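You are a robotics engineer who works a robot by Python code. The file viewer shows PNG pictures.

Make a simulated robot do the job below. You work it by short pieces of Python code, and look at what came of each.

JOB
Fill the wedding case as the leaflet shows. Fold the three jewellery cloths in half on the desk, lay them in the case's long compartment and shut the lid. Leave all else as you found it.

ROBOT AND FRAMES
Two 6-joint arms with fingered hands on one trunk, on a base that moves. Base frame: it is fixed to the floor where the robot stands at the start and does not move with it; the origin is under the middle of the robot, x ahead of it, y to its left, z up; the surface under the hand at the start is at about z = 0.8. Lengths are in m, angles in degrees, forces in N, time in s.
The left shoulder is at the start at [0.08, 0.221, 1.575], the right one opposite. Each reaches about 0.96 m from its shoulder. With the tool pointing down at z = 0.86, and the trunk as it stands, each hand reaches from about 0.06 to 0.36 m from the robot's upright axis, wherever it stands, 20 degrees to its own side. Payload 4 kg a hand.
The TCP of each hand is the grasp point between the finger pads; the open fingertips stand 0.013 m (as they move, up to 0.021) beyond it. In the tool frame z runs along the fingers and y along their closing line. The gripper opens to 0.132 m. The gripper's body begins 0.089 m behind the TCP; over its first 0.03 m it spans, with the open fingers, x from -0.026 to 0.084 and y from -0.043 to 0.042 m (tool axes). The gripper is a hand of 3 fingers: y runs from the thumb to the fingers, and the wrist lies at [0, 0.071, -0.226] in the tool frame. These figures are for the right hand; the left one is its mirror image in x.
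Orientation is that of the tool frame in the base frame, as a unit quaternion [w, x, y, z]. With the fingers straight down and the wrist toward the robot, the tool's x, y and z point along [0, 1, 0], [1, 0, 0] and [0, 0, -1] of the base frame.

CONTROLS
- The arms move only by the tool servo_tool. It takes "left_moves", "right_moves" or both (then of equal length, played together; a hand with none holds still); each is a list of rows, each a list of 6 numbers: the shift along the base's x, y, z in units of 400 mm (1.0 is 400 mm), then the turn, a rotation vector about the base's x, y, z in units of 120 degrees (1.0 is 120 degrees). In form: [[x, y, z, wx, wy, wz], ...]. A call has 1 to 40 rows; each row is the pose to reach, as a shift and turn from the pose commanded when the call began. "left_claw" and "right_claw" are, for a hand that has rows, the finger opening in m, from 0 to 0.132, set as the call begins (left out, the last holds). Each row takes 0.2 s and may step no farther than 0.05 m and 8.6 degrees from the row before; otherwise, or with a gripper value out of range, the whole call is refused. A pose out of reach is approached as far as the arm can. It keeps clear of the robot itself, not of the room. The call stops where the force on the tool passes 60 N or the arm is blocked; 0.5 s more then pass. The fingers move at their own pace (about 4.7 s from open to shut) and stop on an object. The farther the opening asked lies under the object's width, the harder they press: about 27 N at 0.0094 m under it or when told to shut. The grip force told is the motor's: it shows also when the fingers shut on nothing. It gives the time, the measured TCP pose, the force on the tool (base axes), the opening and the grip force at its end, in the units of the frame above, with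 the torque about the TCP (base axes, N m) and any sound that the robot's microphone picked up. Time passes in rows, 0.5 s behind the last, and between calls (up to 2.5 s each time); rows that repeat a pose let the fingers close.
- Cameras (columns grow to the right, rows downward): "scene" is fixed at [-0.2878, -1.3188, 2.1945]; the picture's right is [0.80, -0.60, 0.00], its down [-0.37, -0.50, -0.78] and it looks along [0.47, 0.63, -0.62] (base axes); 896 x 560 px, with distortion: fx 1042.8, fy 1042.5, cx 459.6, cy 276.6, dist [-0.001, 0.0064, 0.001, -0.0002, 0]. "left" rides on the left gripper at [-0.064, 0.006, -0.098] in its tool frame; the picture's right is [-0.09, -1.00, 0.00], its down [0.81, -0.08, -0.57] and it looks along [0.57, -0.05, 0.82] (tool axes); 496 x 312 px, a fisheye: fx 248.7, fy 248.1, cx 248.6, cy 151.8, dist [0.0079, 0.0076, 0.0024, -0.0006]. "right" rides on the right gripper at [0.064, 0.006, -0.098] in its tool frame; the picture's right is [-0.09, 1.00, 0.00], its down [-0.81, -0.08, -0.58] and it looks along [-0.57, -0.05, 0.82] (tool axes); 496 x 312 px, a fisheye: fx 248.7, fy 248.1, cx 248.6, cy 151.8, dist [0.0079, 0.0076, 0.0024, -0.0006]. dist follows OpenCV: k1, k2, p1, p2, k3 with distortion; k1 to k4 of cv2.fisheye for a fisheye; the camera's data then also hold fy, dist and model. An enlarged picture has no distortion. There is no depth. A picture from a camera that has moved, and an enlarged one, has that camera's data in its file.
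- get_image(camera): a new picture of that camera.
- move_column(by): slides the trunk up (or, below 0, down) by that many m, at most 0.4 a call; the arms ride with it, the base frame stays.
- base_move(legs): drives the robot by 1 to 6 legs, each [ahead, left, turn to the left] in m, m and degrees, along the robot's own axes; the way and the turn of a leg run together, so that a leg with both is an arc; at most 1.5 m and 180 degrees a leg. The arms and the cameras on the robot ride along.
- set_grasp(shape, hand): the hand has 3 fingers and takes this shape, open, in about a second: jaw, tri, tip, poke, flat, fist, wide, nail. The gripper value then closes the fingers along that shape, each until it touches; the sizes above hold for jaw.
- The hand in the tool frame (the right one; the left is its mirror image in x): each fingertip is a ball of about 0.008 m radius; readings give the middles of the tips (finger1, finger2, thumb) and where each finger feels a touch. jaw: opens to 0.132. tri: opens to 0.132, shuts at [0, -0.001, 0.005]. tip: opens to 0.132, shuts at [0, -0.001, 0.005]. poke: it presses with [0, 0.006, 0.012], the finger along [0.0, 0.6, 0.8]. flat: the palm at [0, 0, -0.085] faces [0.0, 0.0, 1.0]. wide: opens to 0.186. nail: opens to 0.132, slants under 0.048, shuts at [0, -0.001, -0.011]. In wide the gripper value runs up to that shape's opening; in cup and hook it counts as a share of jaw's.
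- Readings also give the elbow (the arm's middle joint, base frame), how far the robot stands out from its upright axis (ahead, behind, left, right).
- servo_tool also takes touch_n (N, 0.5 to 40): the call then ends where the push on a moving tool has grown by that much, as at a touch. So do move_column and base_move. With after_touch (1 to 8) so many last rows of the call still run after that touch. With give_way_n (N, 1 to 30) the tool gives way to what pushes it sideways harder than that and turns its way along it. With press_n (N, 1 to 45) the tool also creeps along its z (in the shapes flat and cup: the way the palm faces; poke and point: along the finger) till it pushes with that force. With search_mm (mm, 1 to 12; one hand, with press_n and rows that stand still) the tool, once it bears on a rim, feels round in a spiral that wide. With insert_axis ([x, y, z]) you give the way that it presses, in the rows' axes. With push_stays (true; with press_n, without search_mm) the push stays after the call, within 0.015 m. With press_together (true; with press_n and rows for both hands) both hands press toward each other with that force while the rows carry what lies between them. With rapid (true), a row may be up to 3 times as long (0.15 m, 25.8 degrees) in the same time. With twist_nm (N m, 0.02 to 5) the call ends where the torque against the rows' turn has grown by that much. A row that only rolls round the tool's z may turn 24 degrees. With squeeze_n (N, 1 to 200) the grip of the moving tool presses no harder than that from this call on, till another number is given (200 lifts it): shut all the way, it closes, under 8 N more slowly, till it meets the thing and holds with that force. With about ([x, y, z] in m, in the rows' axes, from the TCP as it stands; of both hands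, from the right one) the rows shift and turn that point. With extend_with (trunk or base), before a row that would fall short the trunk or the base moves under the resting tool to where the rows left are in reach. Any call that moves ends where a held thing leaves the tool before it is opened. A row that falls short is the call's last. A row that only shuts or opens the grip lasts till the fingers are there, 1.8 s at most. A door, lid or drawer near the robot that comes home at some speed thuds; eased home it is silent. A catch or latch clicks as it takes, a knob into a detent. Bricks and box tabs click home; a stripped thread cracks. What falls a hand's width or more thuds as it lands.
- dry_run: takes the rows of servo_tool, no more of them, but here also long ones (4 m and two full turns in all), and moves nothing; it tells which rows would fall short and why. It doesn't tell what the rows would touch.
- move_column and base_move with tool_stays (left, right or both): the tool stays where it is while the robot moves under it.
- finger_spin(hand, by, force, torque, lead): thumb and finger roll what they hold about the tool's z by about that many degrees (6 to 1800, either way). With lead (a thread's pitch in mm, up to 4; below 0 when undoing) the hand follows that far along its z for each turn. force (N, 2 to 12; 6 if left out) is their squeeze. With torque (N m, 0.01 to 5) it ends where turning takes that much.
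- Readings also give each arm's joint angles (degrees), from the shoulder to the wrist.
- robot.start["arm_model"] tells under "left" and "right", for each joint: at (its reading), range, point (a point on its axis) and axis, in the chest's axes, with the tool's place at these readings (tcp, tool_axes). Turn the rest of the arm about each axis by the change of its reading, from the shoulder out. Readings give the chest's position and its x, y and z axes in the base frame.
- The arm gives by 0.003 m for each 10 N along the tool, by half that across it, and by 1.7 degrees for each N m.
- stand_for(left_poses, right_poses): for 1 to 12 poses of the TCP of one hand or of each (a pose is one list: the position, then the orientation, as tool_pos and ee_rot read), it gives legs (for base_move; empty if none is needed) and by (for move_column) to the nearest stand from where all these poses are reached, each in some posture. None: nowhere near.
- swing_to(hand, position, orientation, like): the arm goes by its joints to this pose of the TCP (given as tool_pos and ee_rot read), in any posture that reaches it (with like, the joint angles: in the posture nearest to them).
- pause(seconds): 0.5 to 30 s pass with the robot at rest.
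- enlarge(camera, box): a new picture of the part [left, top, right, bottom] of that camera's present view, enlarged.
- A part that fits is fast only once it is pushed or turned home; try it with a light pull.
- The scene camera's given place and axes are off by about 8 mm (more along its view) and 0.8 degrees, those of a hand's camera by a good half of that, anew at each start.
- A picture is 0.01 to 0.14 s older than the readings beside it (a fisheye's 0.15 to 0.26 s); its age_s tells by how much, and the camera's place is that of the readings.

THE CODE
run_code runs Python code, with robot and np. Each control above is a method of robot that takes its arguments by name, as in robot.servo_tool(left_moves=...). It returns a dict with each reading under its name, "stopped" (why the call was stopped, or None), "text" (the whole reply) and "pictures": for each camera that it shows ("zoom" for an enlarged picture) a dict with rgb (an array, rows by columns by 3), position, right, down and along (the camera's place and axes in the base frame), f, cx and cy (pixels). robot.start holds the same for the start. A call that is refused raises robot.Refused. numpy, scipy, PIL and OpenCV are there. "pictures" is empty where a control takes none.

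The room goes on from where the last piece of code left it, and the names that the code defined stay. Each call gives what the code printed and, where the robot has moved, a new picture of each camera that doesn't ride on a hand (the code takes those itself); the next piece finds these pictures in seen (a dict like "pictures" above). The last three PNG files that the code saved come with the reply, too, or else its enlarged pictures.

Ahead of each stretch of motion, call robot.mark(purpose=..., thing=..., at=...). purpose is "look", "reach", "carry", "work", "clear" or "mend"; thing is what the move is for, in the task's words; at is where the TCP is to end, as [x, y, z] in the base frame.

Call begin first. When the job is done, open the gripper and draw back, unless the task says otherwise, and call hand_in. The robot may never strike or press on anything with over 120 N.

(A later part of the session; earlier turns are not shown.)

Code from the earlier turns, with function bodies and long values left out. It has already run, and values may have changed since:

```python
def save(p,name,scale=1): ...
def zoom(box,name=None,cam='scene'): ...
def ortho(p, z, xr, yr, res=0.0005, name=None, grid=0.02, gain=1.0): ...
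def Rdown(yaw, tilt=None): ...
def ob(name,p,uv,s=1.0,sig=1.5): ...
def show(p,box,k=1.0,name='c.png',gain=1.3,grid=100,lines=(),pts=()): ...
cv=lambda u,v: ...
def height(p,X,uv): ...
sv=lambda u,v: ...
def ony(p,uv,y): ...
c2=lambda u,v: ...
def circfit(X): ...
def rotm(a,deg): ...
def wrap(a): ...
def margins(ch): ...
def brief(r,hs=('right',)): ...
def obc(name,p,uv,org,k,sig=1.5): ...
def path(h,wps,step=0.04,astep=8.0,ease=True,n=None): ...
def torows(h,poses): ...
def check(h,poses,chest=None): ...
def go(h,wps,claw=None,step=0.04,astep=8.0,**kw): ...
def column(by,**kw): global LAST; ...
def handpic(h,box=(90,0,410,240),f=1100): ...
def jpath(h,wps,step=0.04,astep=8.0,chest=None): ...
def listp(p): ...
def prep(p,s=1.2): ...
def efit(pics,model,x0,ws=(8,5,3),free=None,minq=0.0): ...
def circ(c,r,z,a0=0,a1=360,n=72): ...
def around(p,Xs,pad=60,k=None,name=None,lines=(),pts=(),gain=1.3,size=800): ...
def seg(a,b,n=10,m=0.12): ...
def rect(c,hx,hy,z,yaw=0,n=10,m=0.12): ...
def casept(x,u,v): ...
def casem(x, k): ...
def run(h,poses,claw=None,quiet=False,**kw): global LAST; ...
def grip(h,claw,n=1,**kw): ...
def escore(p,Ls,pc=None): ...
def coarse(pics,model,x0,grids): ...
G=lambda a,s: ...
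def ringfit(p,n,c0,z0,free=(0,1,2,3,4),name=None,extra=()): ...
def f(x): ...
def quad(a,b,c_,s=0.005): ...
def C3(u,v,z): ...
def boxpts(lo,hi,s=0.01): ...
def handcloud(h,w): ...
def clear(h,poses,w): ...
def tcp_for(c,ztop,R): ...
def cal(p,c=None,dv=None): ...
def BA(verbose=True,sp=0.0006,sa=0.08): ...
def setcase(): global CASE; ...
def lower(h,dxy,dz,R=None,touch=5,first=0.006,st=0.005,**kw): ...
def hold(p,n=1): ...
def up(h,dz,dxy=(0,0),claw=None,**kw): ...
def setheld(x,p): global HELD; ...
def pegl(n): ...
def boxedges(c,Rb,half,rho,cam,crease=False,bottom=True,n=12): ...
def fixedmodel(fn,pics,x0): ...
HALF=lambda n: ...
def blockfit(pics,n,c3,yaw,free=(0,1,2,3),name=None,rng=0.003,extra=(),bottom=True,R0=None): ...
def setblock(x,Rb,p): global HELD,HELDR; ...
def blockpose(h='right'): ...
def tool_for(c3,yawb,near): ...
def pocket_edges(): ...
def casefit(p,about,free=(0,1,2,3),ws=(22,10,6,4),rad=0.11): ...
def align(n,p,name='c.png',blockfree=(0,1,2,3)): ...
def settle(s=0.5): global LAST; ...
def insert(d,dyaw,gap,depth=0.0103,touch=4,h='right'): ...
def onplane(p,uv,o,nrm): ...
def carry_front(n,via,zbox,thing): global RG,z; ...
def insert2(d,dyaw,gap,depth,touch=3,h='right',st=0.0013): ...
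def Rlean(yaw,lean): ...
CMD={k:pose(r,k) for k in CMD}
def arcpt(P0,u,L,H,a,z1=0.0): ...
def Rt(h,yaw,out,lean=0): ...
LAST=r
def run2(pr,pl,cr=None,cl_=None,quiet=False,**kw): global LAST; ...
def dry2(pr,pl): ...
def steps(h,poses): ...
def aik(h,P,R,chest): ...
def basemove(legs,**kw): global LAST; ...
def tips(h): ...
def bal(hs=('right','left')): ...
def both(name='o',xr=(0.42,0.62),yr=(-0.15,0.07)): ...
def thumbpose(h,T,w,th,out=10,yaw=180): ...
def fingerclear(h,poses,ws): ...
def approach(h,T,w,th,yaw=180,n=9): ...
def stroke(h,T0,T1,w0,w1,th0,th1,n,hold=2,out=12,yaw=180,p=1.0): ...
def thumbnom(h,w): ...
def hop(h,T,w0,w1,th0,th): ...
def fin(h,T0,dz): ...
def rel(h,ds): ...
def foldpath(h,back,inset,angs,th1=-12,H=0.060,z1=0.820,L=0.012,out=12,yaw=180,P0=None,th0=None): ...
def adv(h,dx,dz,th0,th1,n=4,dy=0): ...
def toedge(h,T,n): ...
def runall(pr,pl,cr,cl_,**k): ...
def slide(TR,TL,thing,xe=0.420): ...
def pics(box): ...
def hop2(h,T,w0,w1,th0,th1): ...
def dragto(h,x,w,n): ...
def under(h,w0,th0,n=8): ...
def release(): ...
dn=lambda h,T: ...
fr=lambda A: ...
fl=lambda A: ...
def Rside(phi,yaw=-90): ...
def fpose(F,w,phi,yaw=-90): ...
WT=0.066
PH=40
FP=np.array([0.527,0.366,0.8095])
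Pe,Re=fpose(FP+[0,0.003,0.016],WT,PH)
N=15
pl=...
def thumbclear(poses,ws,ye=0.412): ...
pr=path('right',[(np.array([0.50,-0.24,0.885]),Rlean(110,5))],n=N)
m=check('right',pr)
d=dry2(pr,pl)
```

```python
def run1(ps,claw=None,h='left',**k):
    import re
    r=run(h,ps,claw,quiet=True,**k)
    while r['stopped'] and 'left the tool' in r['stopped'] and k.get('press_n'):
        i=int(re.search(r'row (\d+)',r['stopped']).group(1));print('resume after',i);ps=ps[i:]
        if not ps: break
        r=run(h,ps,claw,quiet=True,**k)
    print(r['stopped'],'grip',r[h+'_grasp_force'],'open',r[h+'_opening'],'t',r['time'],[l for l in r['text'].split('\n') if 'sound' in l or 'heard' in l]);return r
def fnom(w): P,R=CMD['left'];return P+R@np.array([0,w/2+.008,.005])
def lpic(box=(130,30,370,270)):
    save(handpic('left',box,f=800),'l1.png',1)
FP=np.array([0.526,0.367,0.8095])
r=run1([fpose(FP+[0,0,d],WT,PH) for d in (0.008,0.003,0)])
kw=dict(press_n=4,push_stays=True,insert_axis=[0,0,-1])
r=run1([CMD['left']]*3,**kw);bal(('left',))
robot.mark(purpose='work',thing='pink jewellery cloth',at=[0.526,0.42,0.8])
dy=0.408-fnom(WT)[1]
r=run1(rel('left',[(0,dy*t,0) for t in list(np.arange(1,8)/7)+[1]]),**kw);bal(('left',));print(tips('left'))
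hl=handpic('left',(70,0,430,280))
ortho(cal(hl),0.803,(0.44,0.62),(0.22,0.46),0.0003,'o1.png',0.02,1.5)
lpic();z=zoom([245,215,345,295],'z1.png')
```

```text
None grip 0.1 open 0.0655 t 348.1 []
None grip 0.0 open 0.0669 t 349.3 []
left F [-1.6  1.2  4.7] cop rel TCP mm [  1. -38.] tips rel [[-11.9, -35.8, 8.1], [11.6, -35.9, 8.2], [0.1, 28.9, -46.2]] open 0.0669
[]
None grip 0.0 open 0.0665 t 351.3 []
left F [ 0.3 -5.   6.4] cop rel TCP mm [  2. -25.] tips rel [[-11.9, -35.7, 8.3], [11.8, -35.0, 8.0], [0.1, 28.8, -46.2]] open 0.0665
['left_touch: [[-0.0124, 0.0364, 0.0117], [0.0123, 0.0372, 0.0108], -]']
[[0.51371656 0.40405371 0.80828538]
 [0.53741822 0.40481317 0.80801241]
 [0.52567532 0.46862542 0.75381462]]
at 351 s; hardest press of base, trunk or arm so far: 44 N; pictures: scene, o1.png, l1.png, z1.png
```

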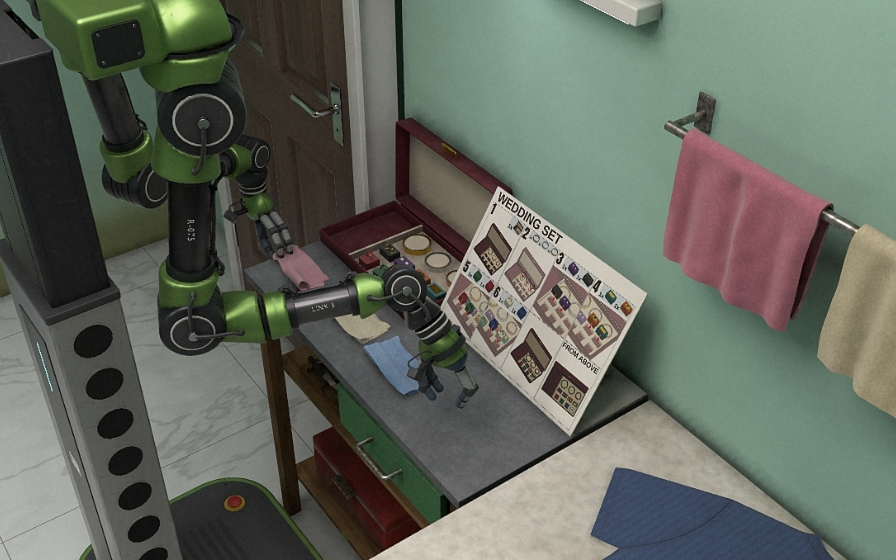

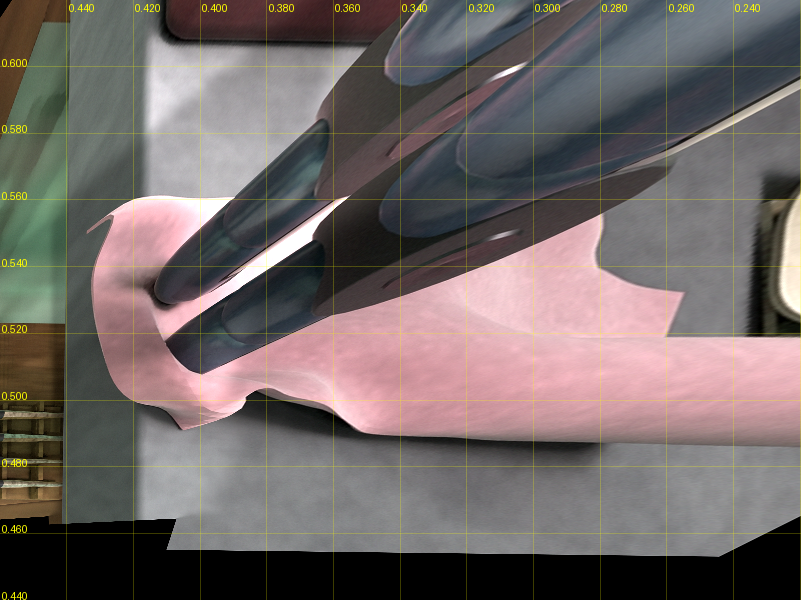

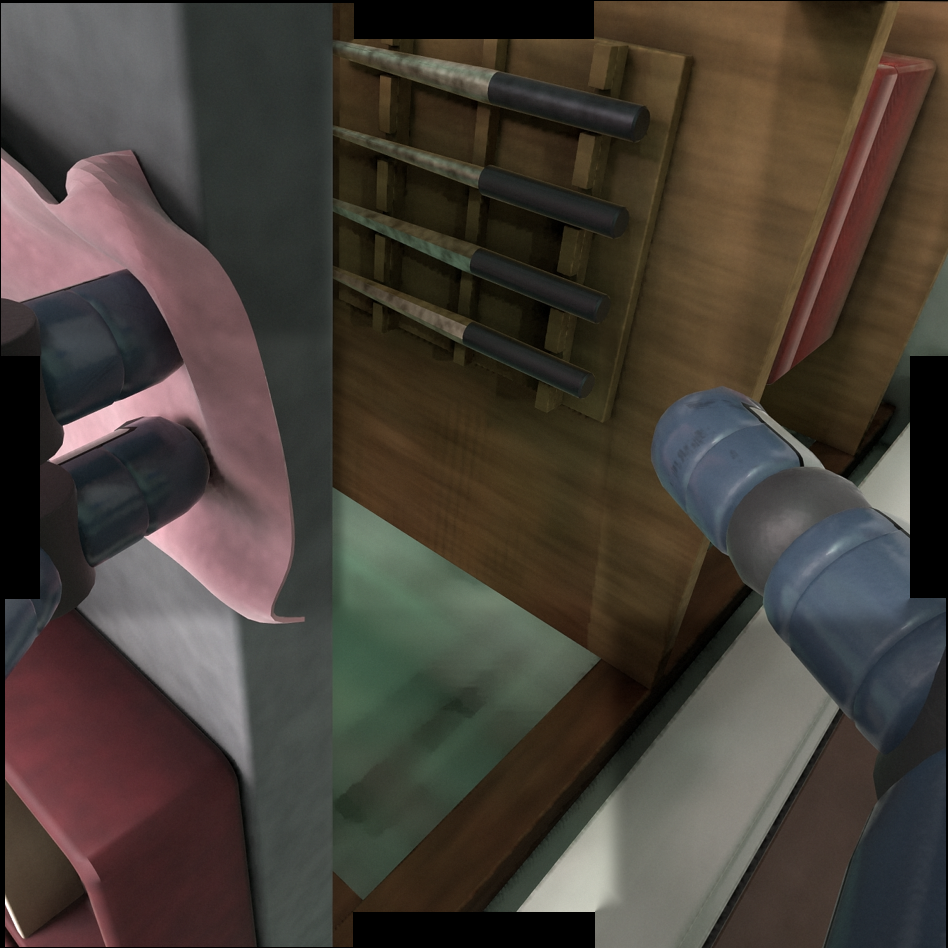

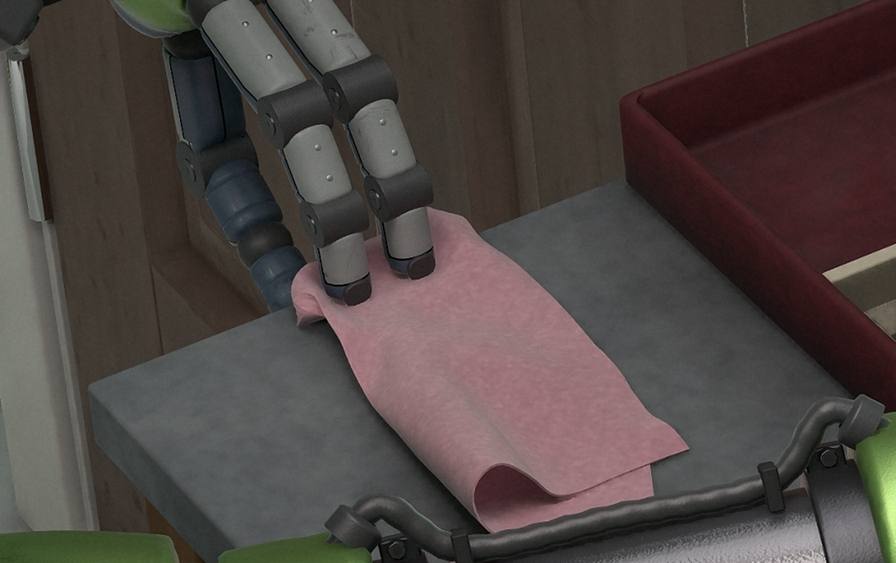

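```python
z=zoom([255,230,355,310],'z1.png');z['cam']='scene'
ortho(cal(z),0.802,(0.44,0.62),(0.20,0.46),0.0003,'o1.png',0.02,1.3)
hl=handpic('left',(0,0,220,220),f=900);save(hl,'l1.png',1)
```

```text
at 351 s; hardest press of base, trunk or arm so far: 44 N; pictures: z1.png, o1.png
```

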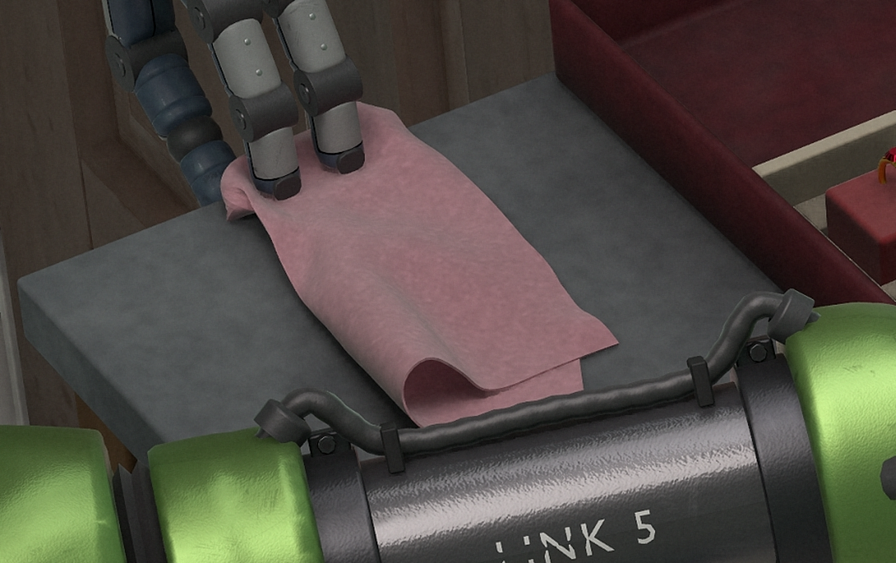

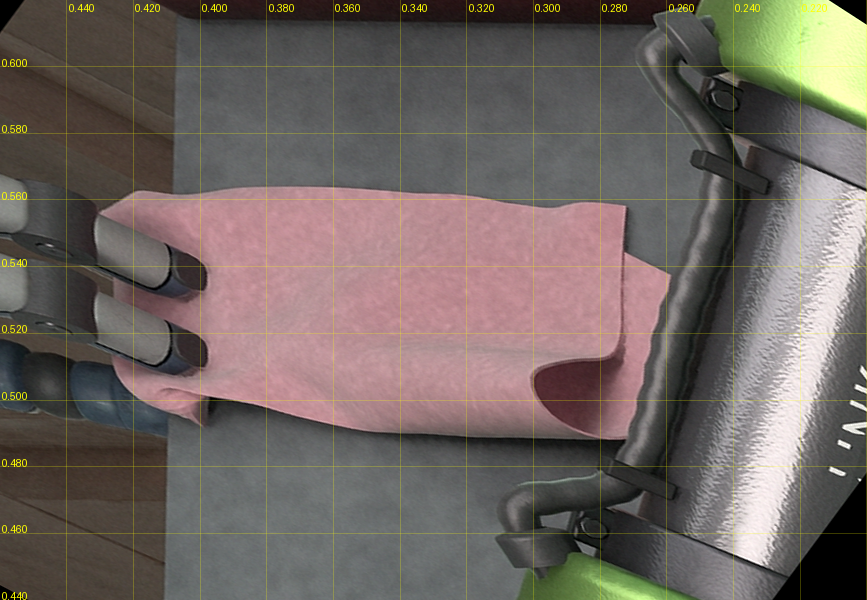

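```python
robot.mark(purpose='mend',thing='pink jewellery cloth',at=[0.526,0.40,0.786])
r=run1(rel('left',[(0,-0.043*t,0) for t in list(np.arange(1,9)/8)+[1]]),**dict(kw,press_n=3));bal(('left',));print(tips('left'))
hl=handpic('left',(0,0,430,280))
ortho(cal(hl),0.803,(0.44,0.62),(0.20,0.46),0.0003,'o2.png',0.02,1.5)
z=zoom([255,230,355,310],'z1.png');z['cam']='scene'
ortho(cal(z),0.802,(0.44,0.62),(0.20,0.46),0.0003,'o1.png',0.02,1.3)
```

```text
None grip 0.0 open 0.0667 t 353.5 []
left F [0.  0.9 1.4] cop rel TCP mm [-14. -55.] tips rel [[-12.2, -34.7, 8.6], [11.6, -36.1, 9.1], [0.0, 29.0, -44.4]] open 0.0667
[]
[[0.51353771 0.36397522 0.80857674]
 [0.53733492 0.36258451 0.80914145]
 [0.52573778 0.42771943 0.75559736]]
at 354 s; hardest press of base, trunk or arm so far: 44 N; pictures: scene, o2.png, z1.png, o1.png
```

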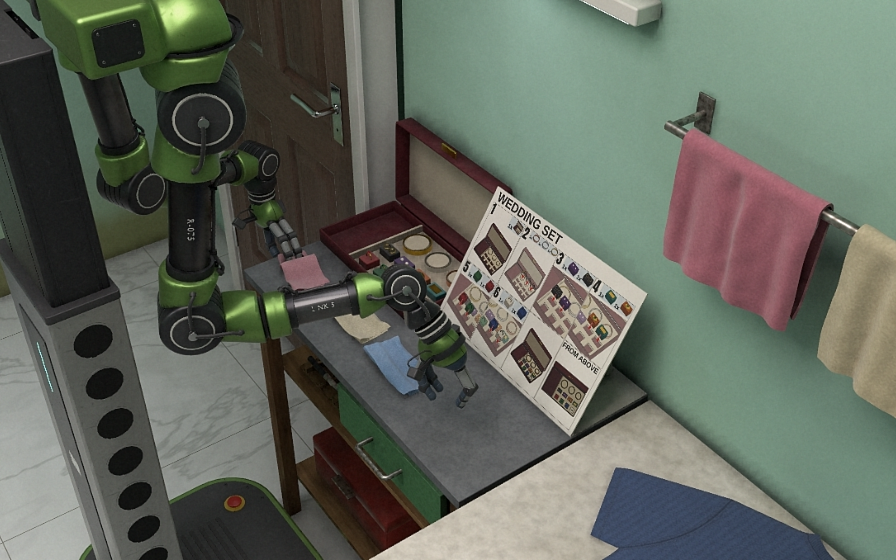

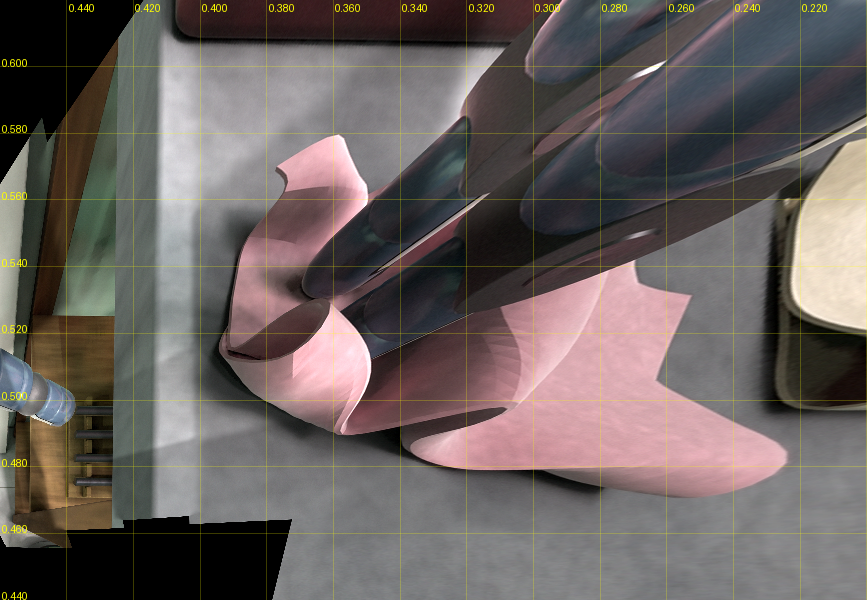

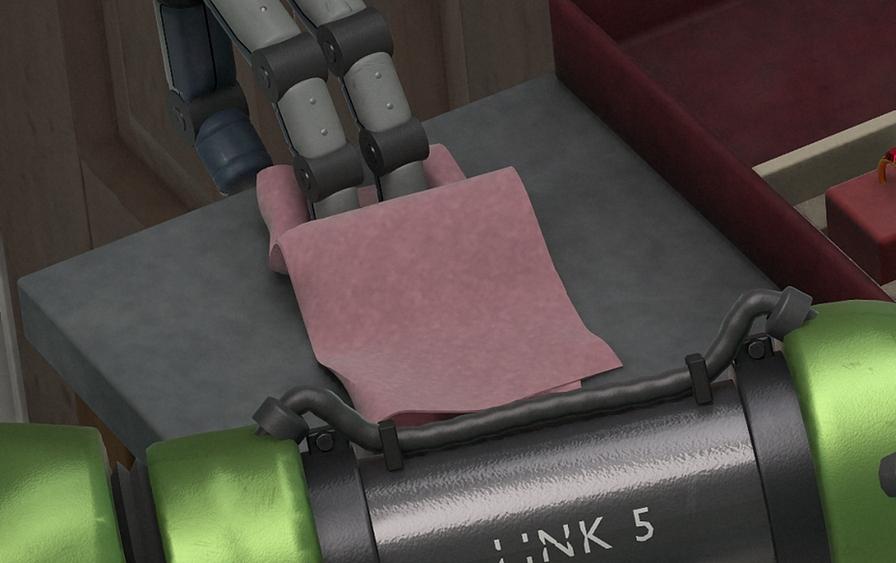

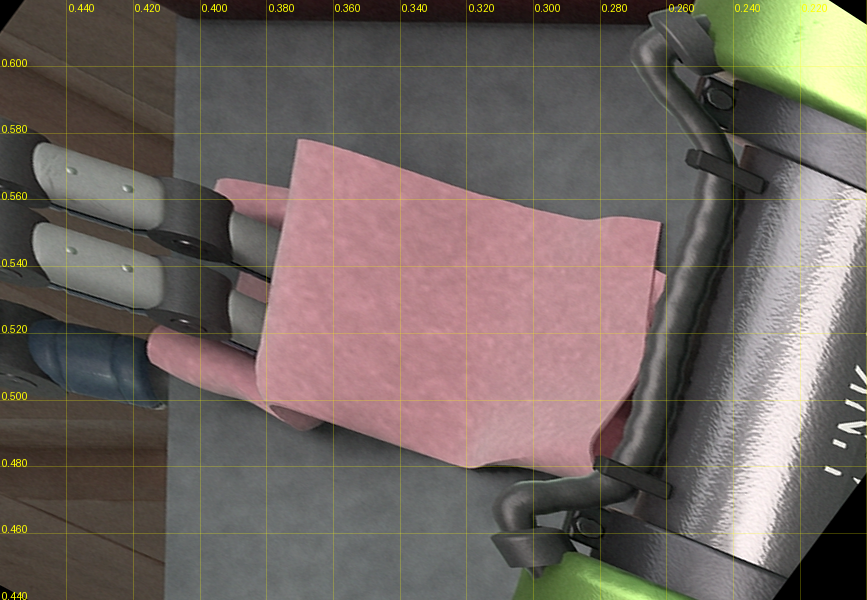

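```python
robot.mark(purpose='mend',thing='pink jewellery cloth',at=[0.52,0.41,0.86])
P,R=CMD['left']
ps=path('left',[(P+[0,0.003,0.015],R),(P+[-0.004,0.008,0.05],Rside(32,-100)),(np.array([0.515,0.39,0.88]),rotm([1,0,0],-18)@Rdown(-120))],n=7)
print(steps('left',ps),thumbclear(ps,WT));check('left',ps)
r=run1(ps);settle()
hl=handpic('left',(0,0,430,280));save(hl,'l1.png',1)
z=zoom([255,230,355,310],'z1.png');z['cam']='scene'
ortho(cal(hl),0.803,(0.44,0.62),(0.20,0.46),0.0003,'o2.png',0.02,1.5)
```

```text
(np.float64(0.0205), np.float64(6.87)) [10.3, 15.7, 22.2, 32.5, 43.4, 51.7, 55.9]
rows 7 min margin 34.9 at 1 [  18.   -5.    0.   90.   -3.  -80. -113.] end [   6.  -14.    0.  109.  -15.  -74. -121.] max dq 7.0
None grip 0.1 open 0.066 t 355.3 []
at 356 s; hardest press of base, trunk or arm so far: 44 N; pictures: scene, z1.png, o2.png
```

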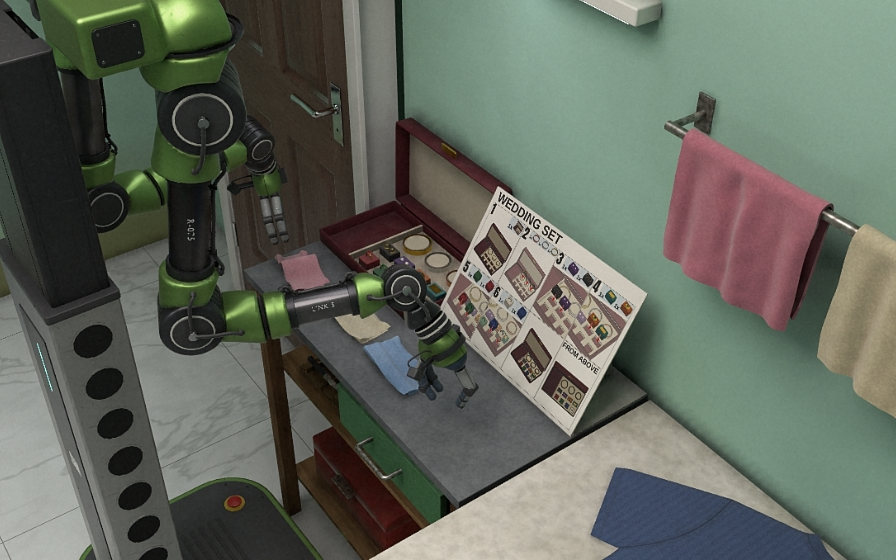

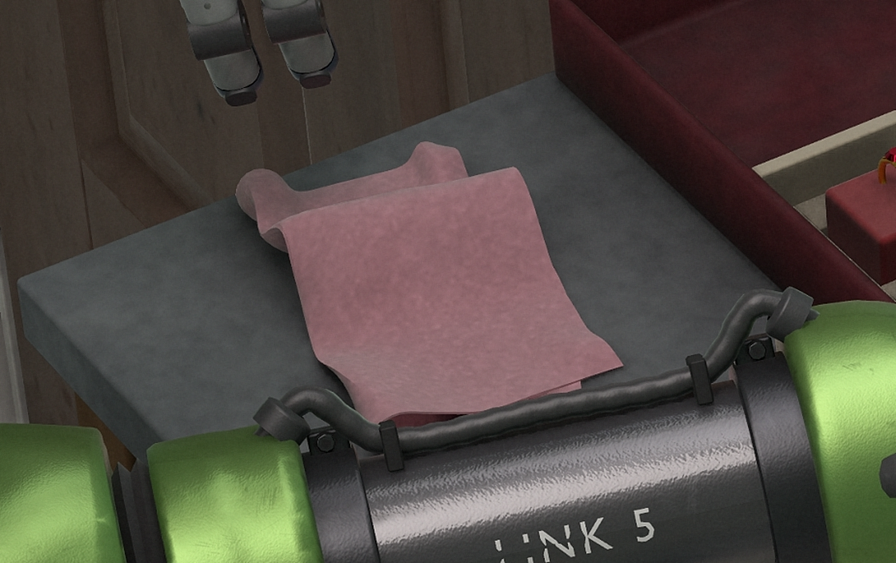

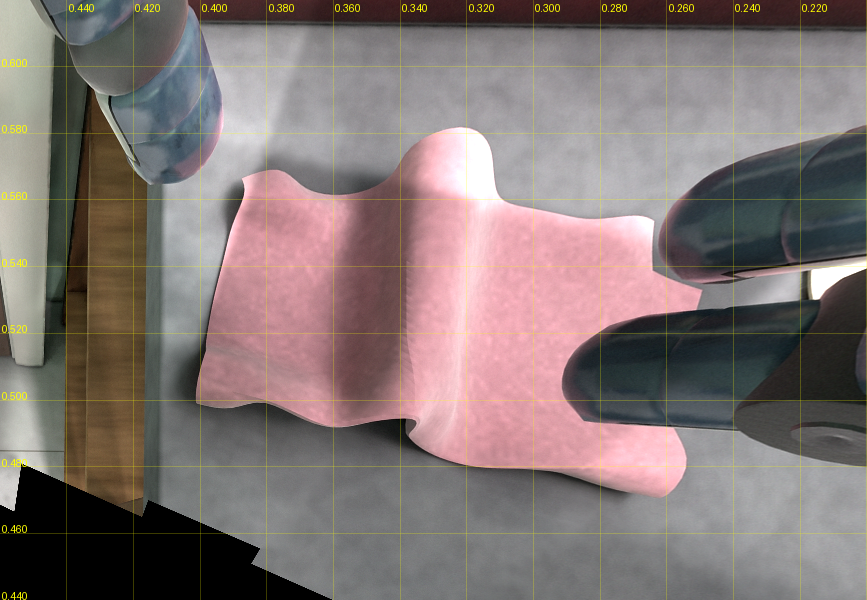

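```python
p=robot.get_image(camera='left')['pictures']['left'];save(p,'l1.png',2)
z=zoom([140,20,330,170],'z1.png','left')
p=robot.get_image(camera='right')['pictures']['right'];save(p,'r1.png',2)
```

```text
at 356 s; hardest press of base, trunk or arm so far: 44 N; pictures: l1.png, z1.png, r1.png
```

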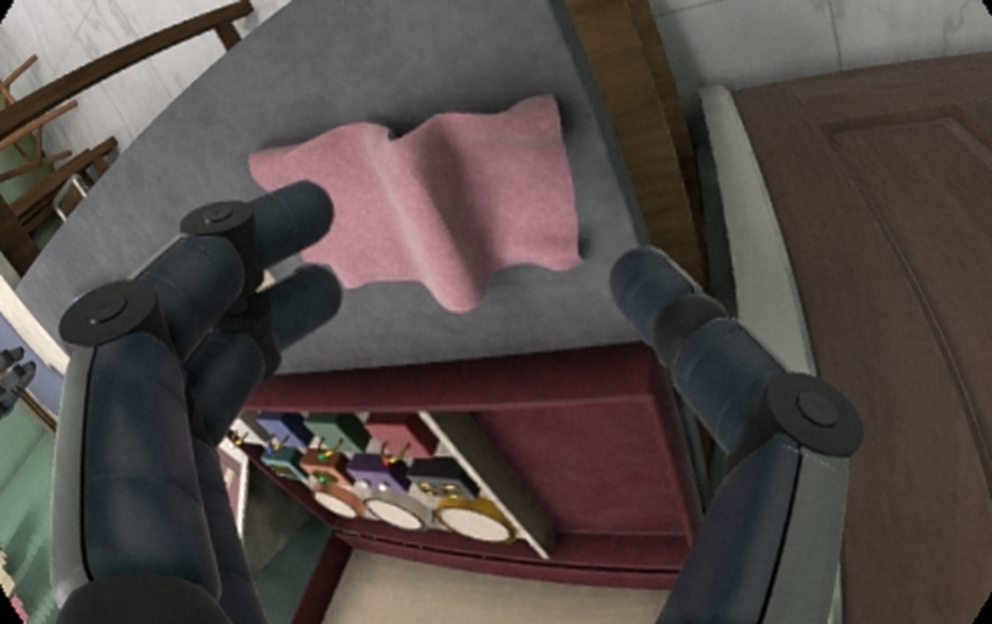

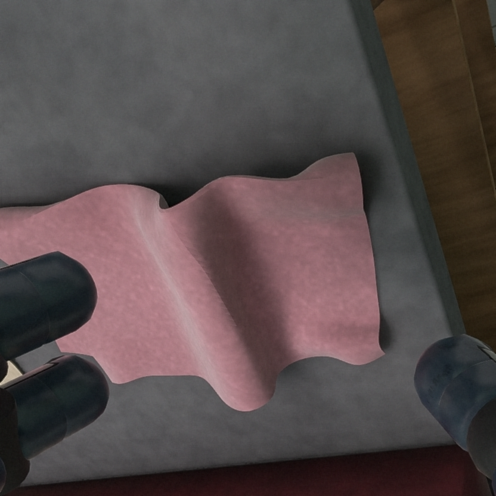

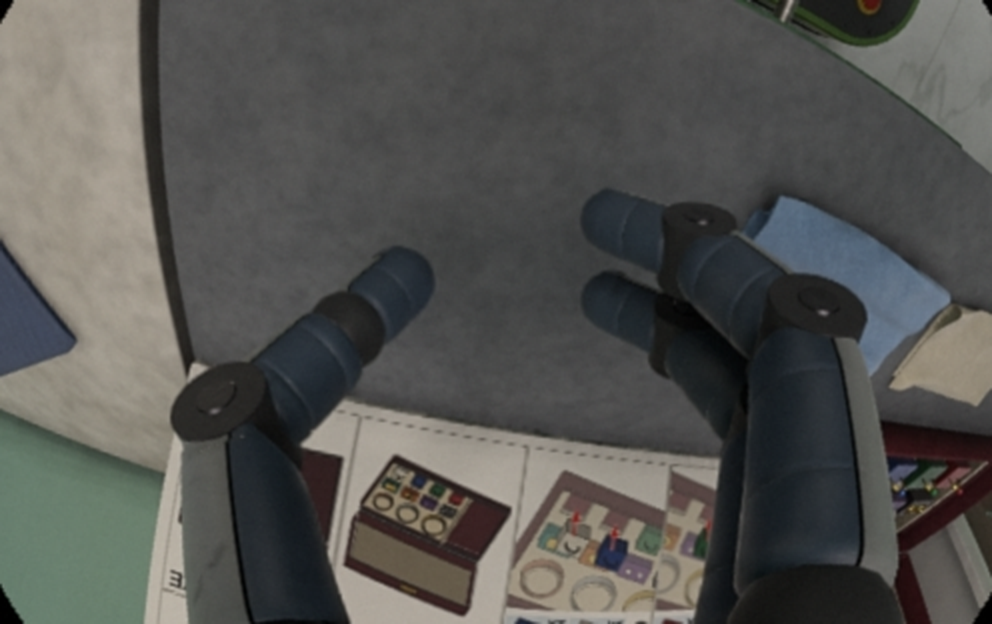

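```python
ch=LAST['chest position']
for yaw in (0,-10,-20,-30):
    print(yaw,[round(aik('left',(0.504,y,0.818),Rlean(yaw,le),ch)[1]) for le in (6,10,14) for y in (0.378,0.42)])
RLP=Rlean(-12,12);PLP=np.array([0.505,0.378,0.8205])
ps=path('left',[(np.array([0.505,0.383,0.865]),Rlean(-60,16)),(PLP+[0,0,0.022],Rlean(-12,16))],n=16)
print(steps('left',ps));m=check('left',ps)
d=robot.dry_run(left_moves=torows('left',ps));print(d['text'][:300])
```

```text
0 [-4, -4, -1, 0, 3, 3]
-10 [-4, -2, 0, 1, 4, 5]
-20 [-2, 0, 1, 3, 5, 7]
-30 [0, 2, 3, 6, 7, 9]
(np.float64(0.004), np.float64(7.37))
rows 16 min margin 1.8 at 15 [  -1.  -10.    0.   99.   -8. -113.  -11.] end [  -1.  -10.    0.   99.   -8. -113.  -11.] max dq 9.0
every row is in reach
left fingertips at the last pose, as now bent (base frame): [[0.543, 0.357, 0.847], [0.547, 0.38, 0.849], [0.467, 0.386, 0.828]]
at 356 s; hardest press of base, trunk or arm so far: 44 N; pictures: scene
```

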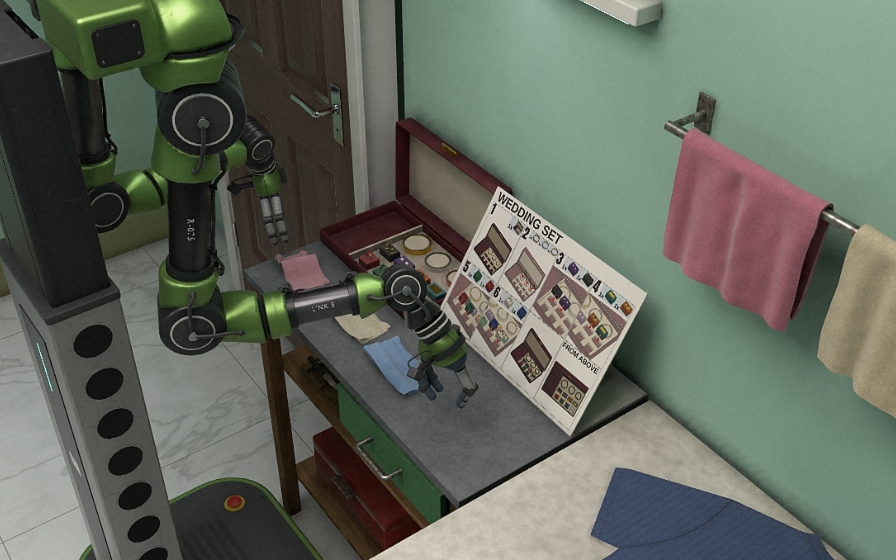

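```python
robot.mark(purpose='mend',thing='pink jewellery cloth',at=[0.505,0.378,0.82])
r=column(0.045)
RLP=Rlean(-12,11)
ps=path('left',[(np.array([0.505,0.383,0.885]),Rlean(-60,18)),(PLP+[0,0,0.024],RLP)],n=16)
print(steps('left',ps));m=check('left',ps)
if m>2:
    r=run1(ps,0.036);settle()
    BIAS={h:(np.array(LAST[h+'_contact_force']),np.array(LAST[h+'_torque'])) for h in CMD}
    hl=handpic('left',(60,0,430,280));save(hl,'l1.png',1);print(tips('left'))
    ortho(cal(hl),0.803,(0.44,0.62),(0.20,0.46),0.0003,'o2.png',0.02,1.5)
    z=zoom([255,230,355,310],'z1.png');z['cam']='scene'
    p=robot.get_image(camera='left')['pictures']['left'];save(p,'l1.png',2)
```

```text
t 356.9 stopped None chest [0.117, 0.1513, 1.5384] base [0.1173, 0.1538, 0.5]
right [ 0.4994 -0.2388  0.9295] yaw 109.9 z [ 0.085  0.001 -0.996] F [-0.2, -0.2, -0.5] T [0.02, -0.04, -0.01] open 0.035 grip 0.0
  tips [[0.0113, 0.026, 0.0056], [-0.0113, 0.026, 0.0049], [0.0009, -0.0269, 0.0042]] q [22.1, -15.8, 0.0, 109.7, -30.3, -64.0, -124.0]
hardest press of base, trunk or arm so far: 44 N
(np.float64(0.0066), np.float64(7.42))
rows 16 min margin 4.3 at 15 [  -1.   -5.    0.   88.   -8. -111.  -11.] end [  -1.   -5.    0.   88.   -8. -111.  -11.] max dq 9.0
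None grip 0.1 open 0.0345 t 360.6 []
[[0.52943569 0.36059808 0.84385594]
 [0.53436368 0.38499614 0.84462379]
 [0.48091168 0.38341694 0.83630215]]
at 361 s; hardest press of base, trunk or arm so far: 44 N; pictures: scene, o2.png, z1.png, l1.png
```

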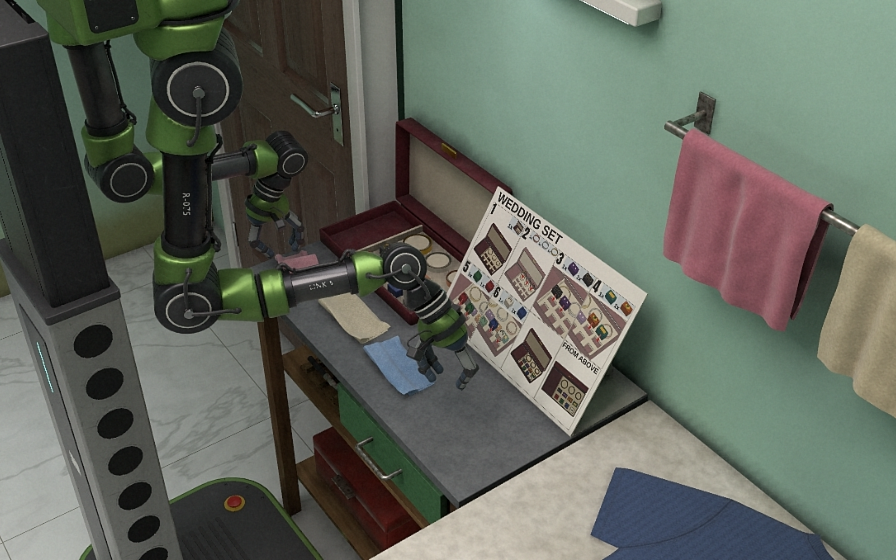

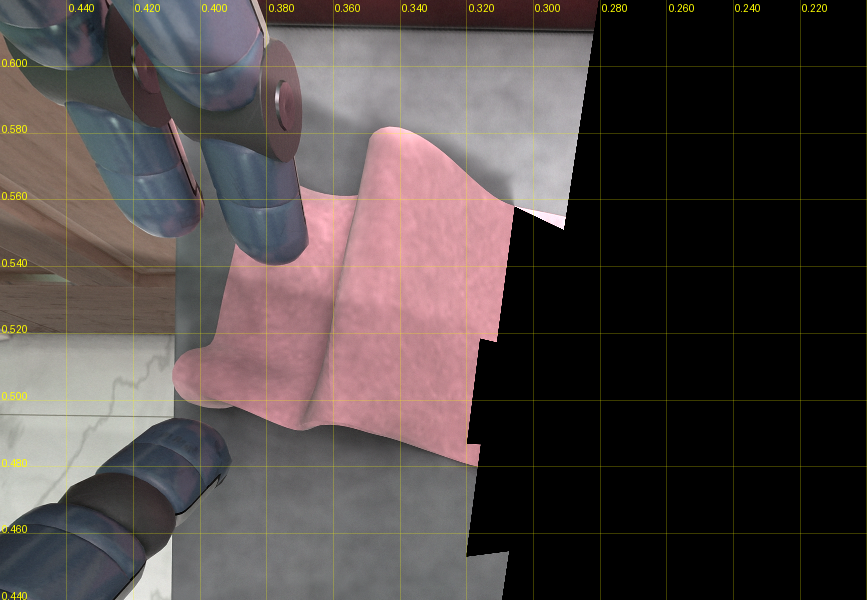

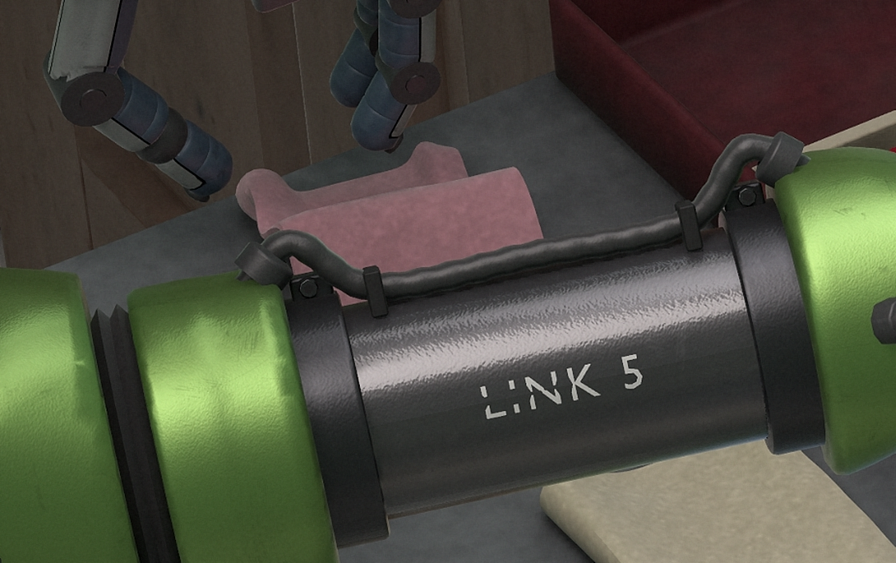

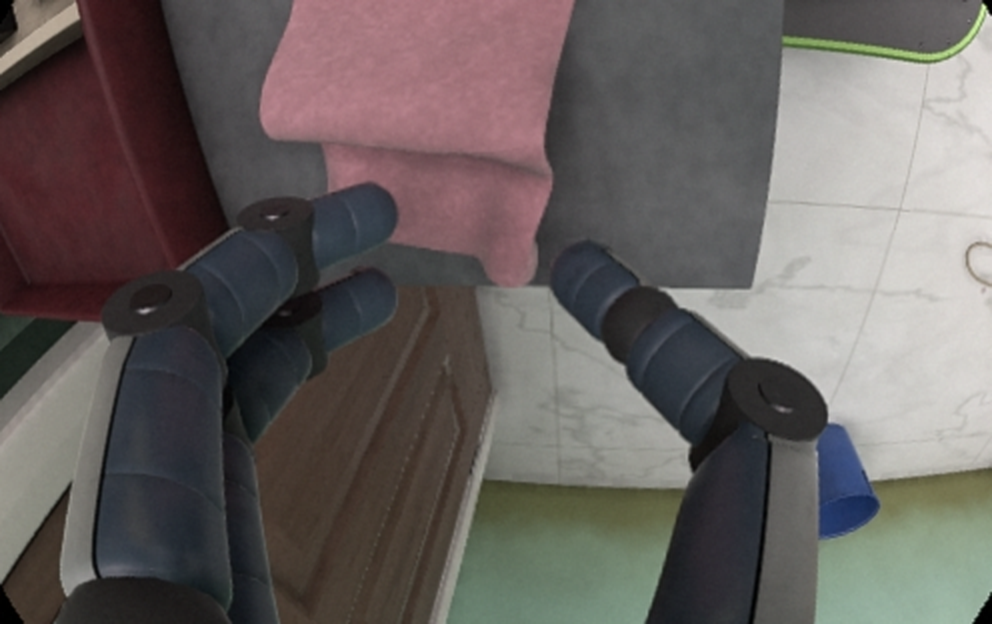

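```python
RLP=Rlean(-10,7);PLP=np.array([0.506,0.381,0.8182])
ps=path('left',[(PLP,RLP)],n=4);check('left',ps)
r=run1(ps);bal(('left',))
r=run1([(PLP+[0,0,-0.0024*min(1,t/6)],RLP) for t in range(1,10)],0.0,squeeze_n=8);bal(('left',))
lpic((130,30,370,230));z=zoom([255,230,335,290],'z1.png')
```

```text
rows 4 min margin 4.2 at 0 [  -1.   -5.    0.   86.   -7. -111.  -11.] end [  -0.   -1.    0.   79.   -7. -110.  -10.] max dq 3.0
None grip 0.1 open 0.0345 t 362.2 []
left F [ 0.  -0.4  0.5] cop rel TCP mm [ -0. 134.] tips rel [[23.8, -16.8, 15.5], [27.9, 7.8, 15.8], [-25.9, 4.2, 11.3]] open 0.0345
[]
None grip 8.3 open 0.0 t 364.5 []
left F [-1.7  0.2  2.6] cop rel TCP mm [33.  3.] tips rel [[1.4, -12.7, 10.7], [6.1, 11.5, 11.2], [-6.9, 1.2, 10.5]] open 0.0
['left_touch: [-, -, [-0.0056, -0.0082, 0.0138]]']
at 365 s; hardest press of base, trunk or arm so far: 44 N; pictures: scene, l1.png, z1.png
```

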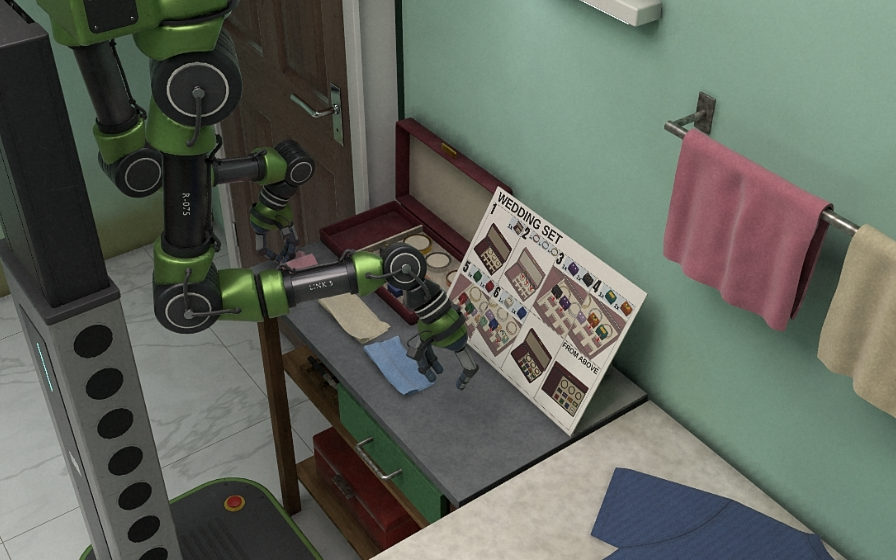

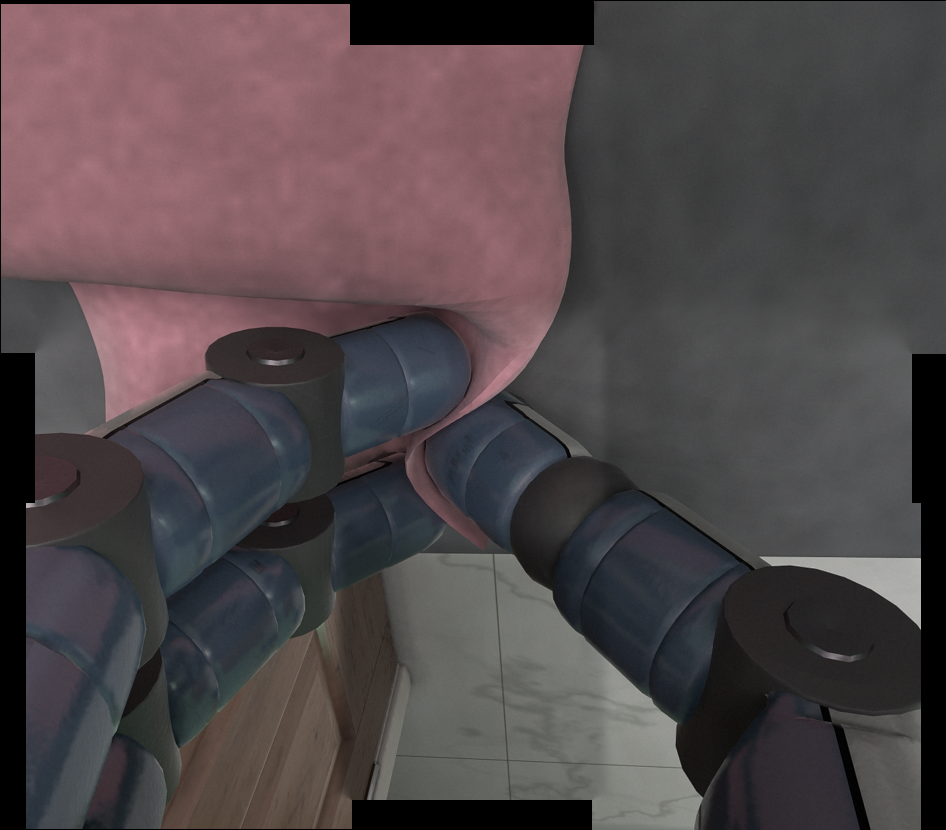

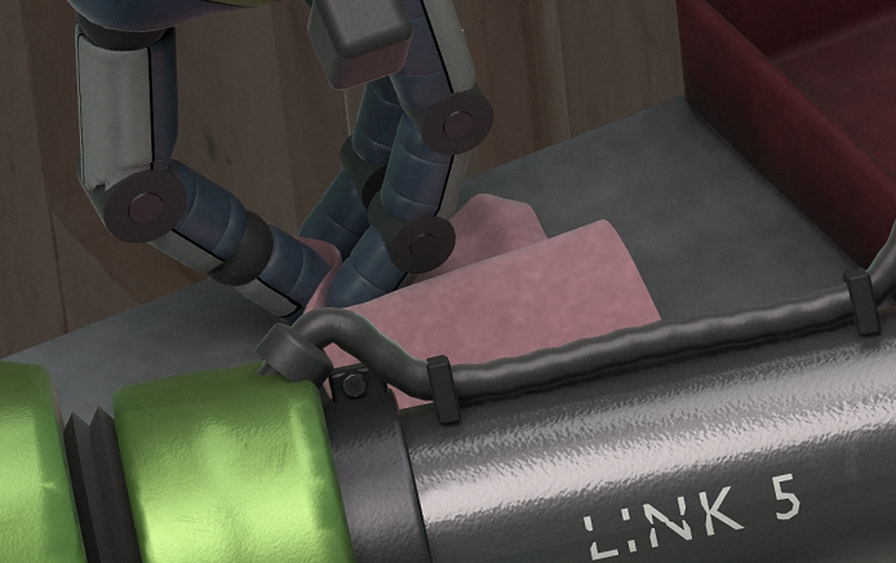

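```python
robot.mark(purpose='carry',thing='pink jewellery cloth',at=[0.503,0.424,0.821])
P,R=CMD['left']
ps=[(P+[-0.003*t,0.043*t,0.005*min(1,4*t)],R) for t in (0.05,0.18,0.35,0.52,0.69,0.85,0.96,1)]
r=run1(ps);settle()
hl=handpic('left',(60,0,430,280));ortho(cal(hl),0.803,(0.44,0.62),(0.20,0.46),0.0003,'o2.png',0.02,1.5)
p=robot.get_image(camera='left')['pictures']['left'];save(p,'l1.png',2)
z=zoom([245,225,345,305],'z1.png')
```

```text
None grip 7.8 open 0.0 t 366.8 []
at 367 s; hardest press of base, trunk or arm so far: 44 N; pictures: scene, o2.png, l1.png, z1.png
```

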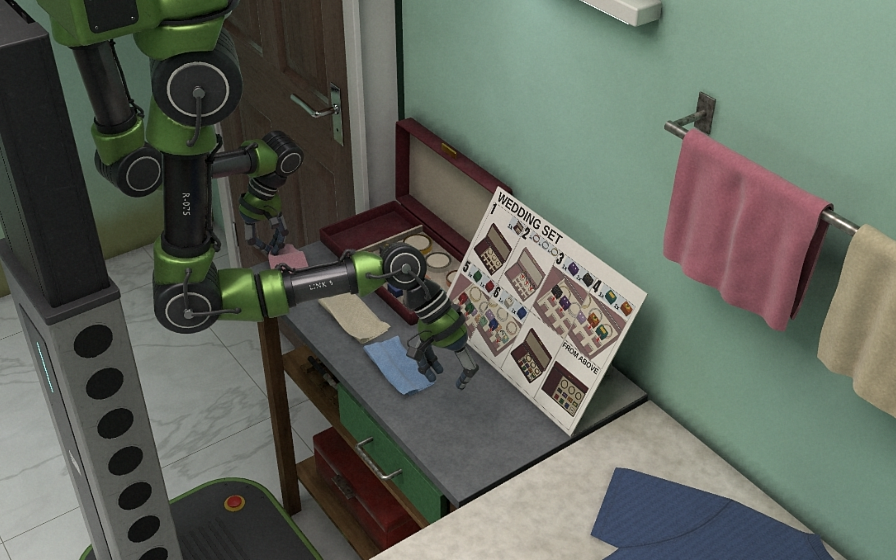

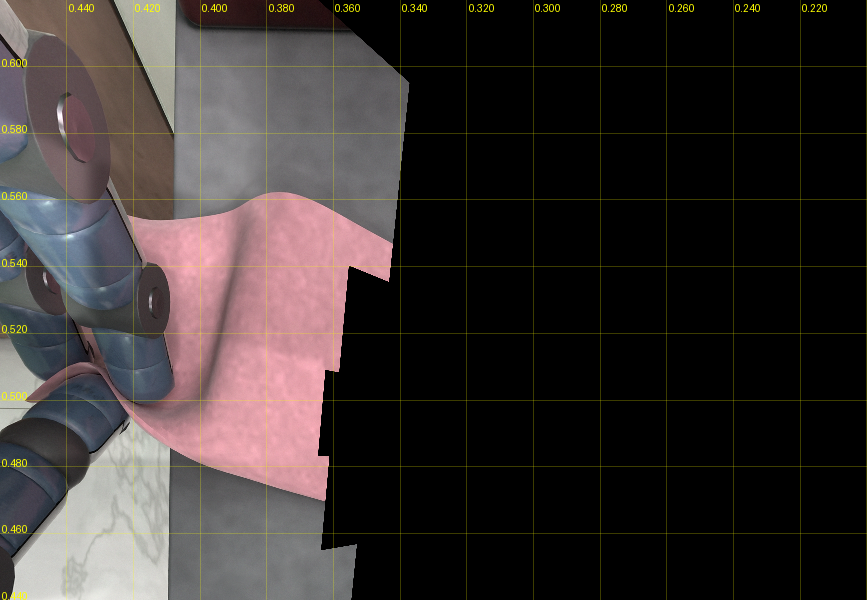

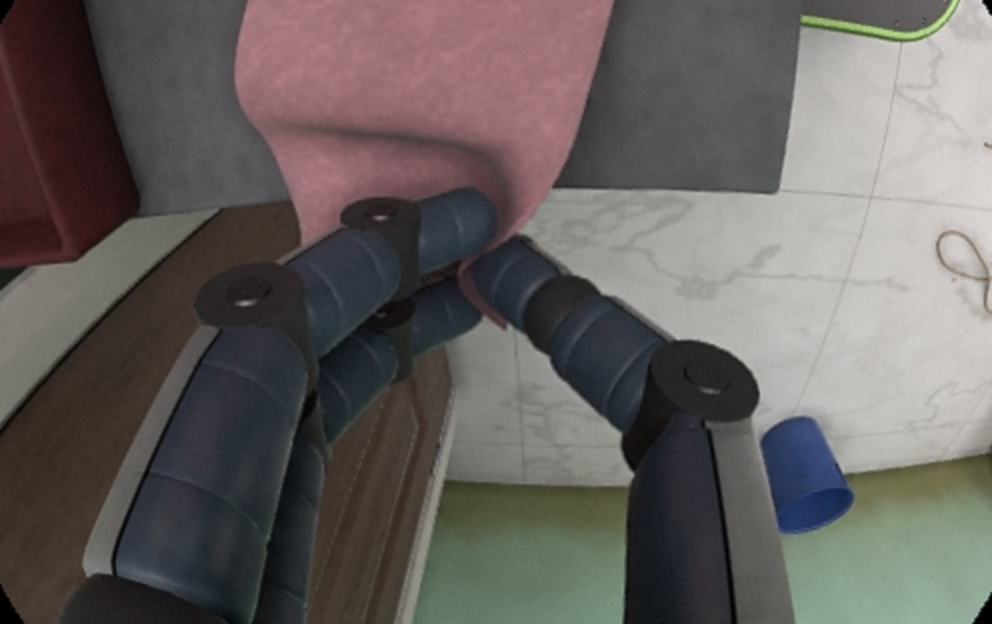

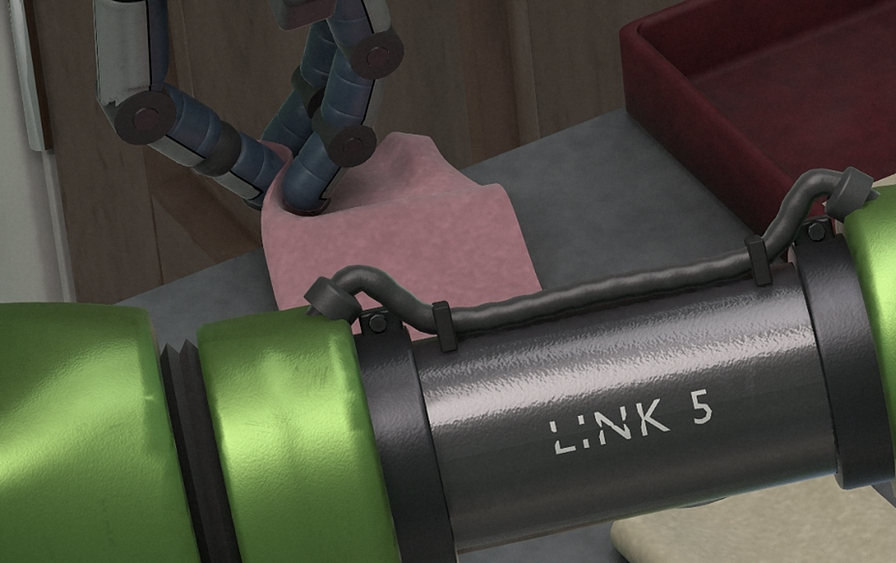

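```python
P,R=CMD['left']
ps=[(P+[0,0,d],R) for d in (-0.001,-0.001,0.0,0.004,0.012)]
CM=CMD['left'];CMD['left']=ps[-1]
ps+=path('left',[(P+[0.002,0.008,0.04],rotm([1,0,0],-8)@Rlean(-30,10)),(np.array([0.52,0.455,0.86]),Rside(40,-100))],n=14);CMD['left']=CM
print(steps('left',ps));m=check('left',ps)
robot.mark(purpose='reach',thing='pink jewellery cloth',at=[0.522,0.425,0.805])
if m>2:
    r=run1(ps,0.045);settle()
    hl=handpic('left',(0,0,430,280));ortho(cal(hl),0.803,(0.42,0.62),(0.24,0.48),0.0003,'o2.png',0.02,1.5)
    p=robot.get_image(camera='left')['pictures']['left'];save(p,'l1.png',2)
    z=zoom([245,225,345,305],'z1.png')
```

```text
(np.float64(0.0131), np.float64(7.37))
rows 19 min margin 3.6 at 4 [   7.   -2.    0.   82.  -11. -111.  -17.] end [  29.   -2.    0.   84.    4.  -77. -127.] max dq 9.0
None grip 0.0 open 0.0451 t 371.6 []
at 372 s; hardest press of base, trunk or arm so far: 44 N; pictures: scene, o2.png, l1.png, z1.png
```

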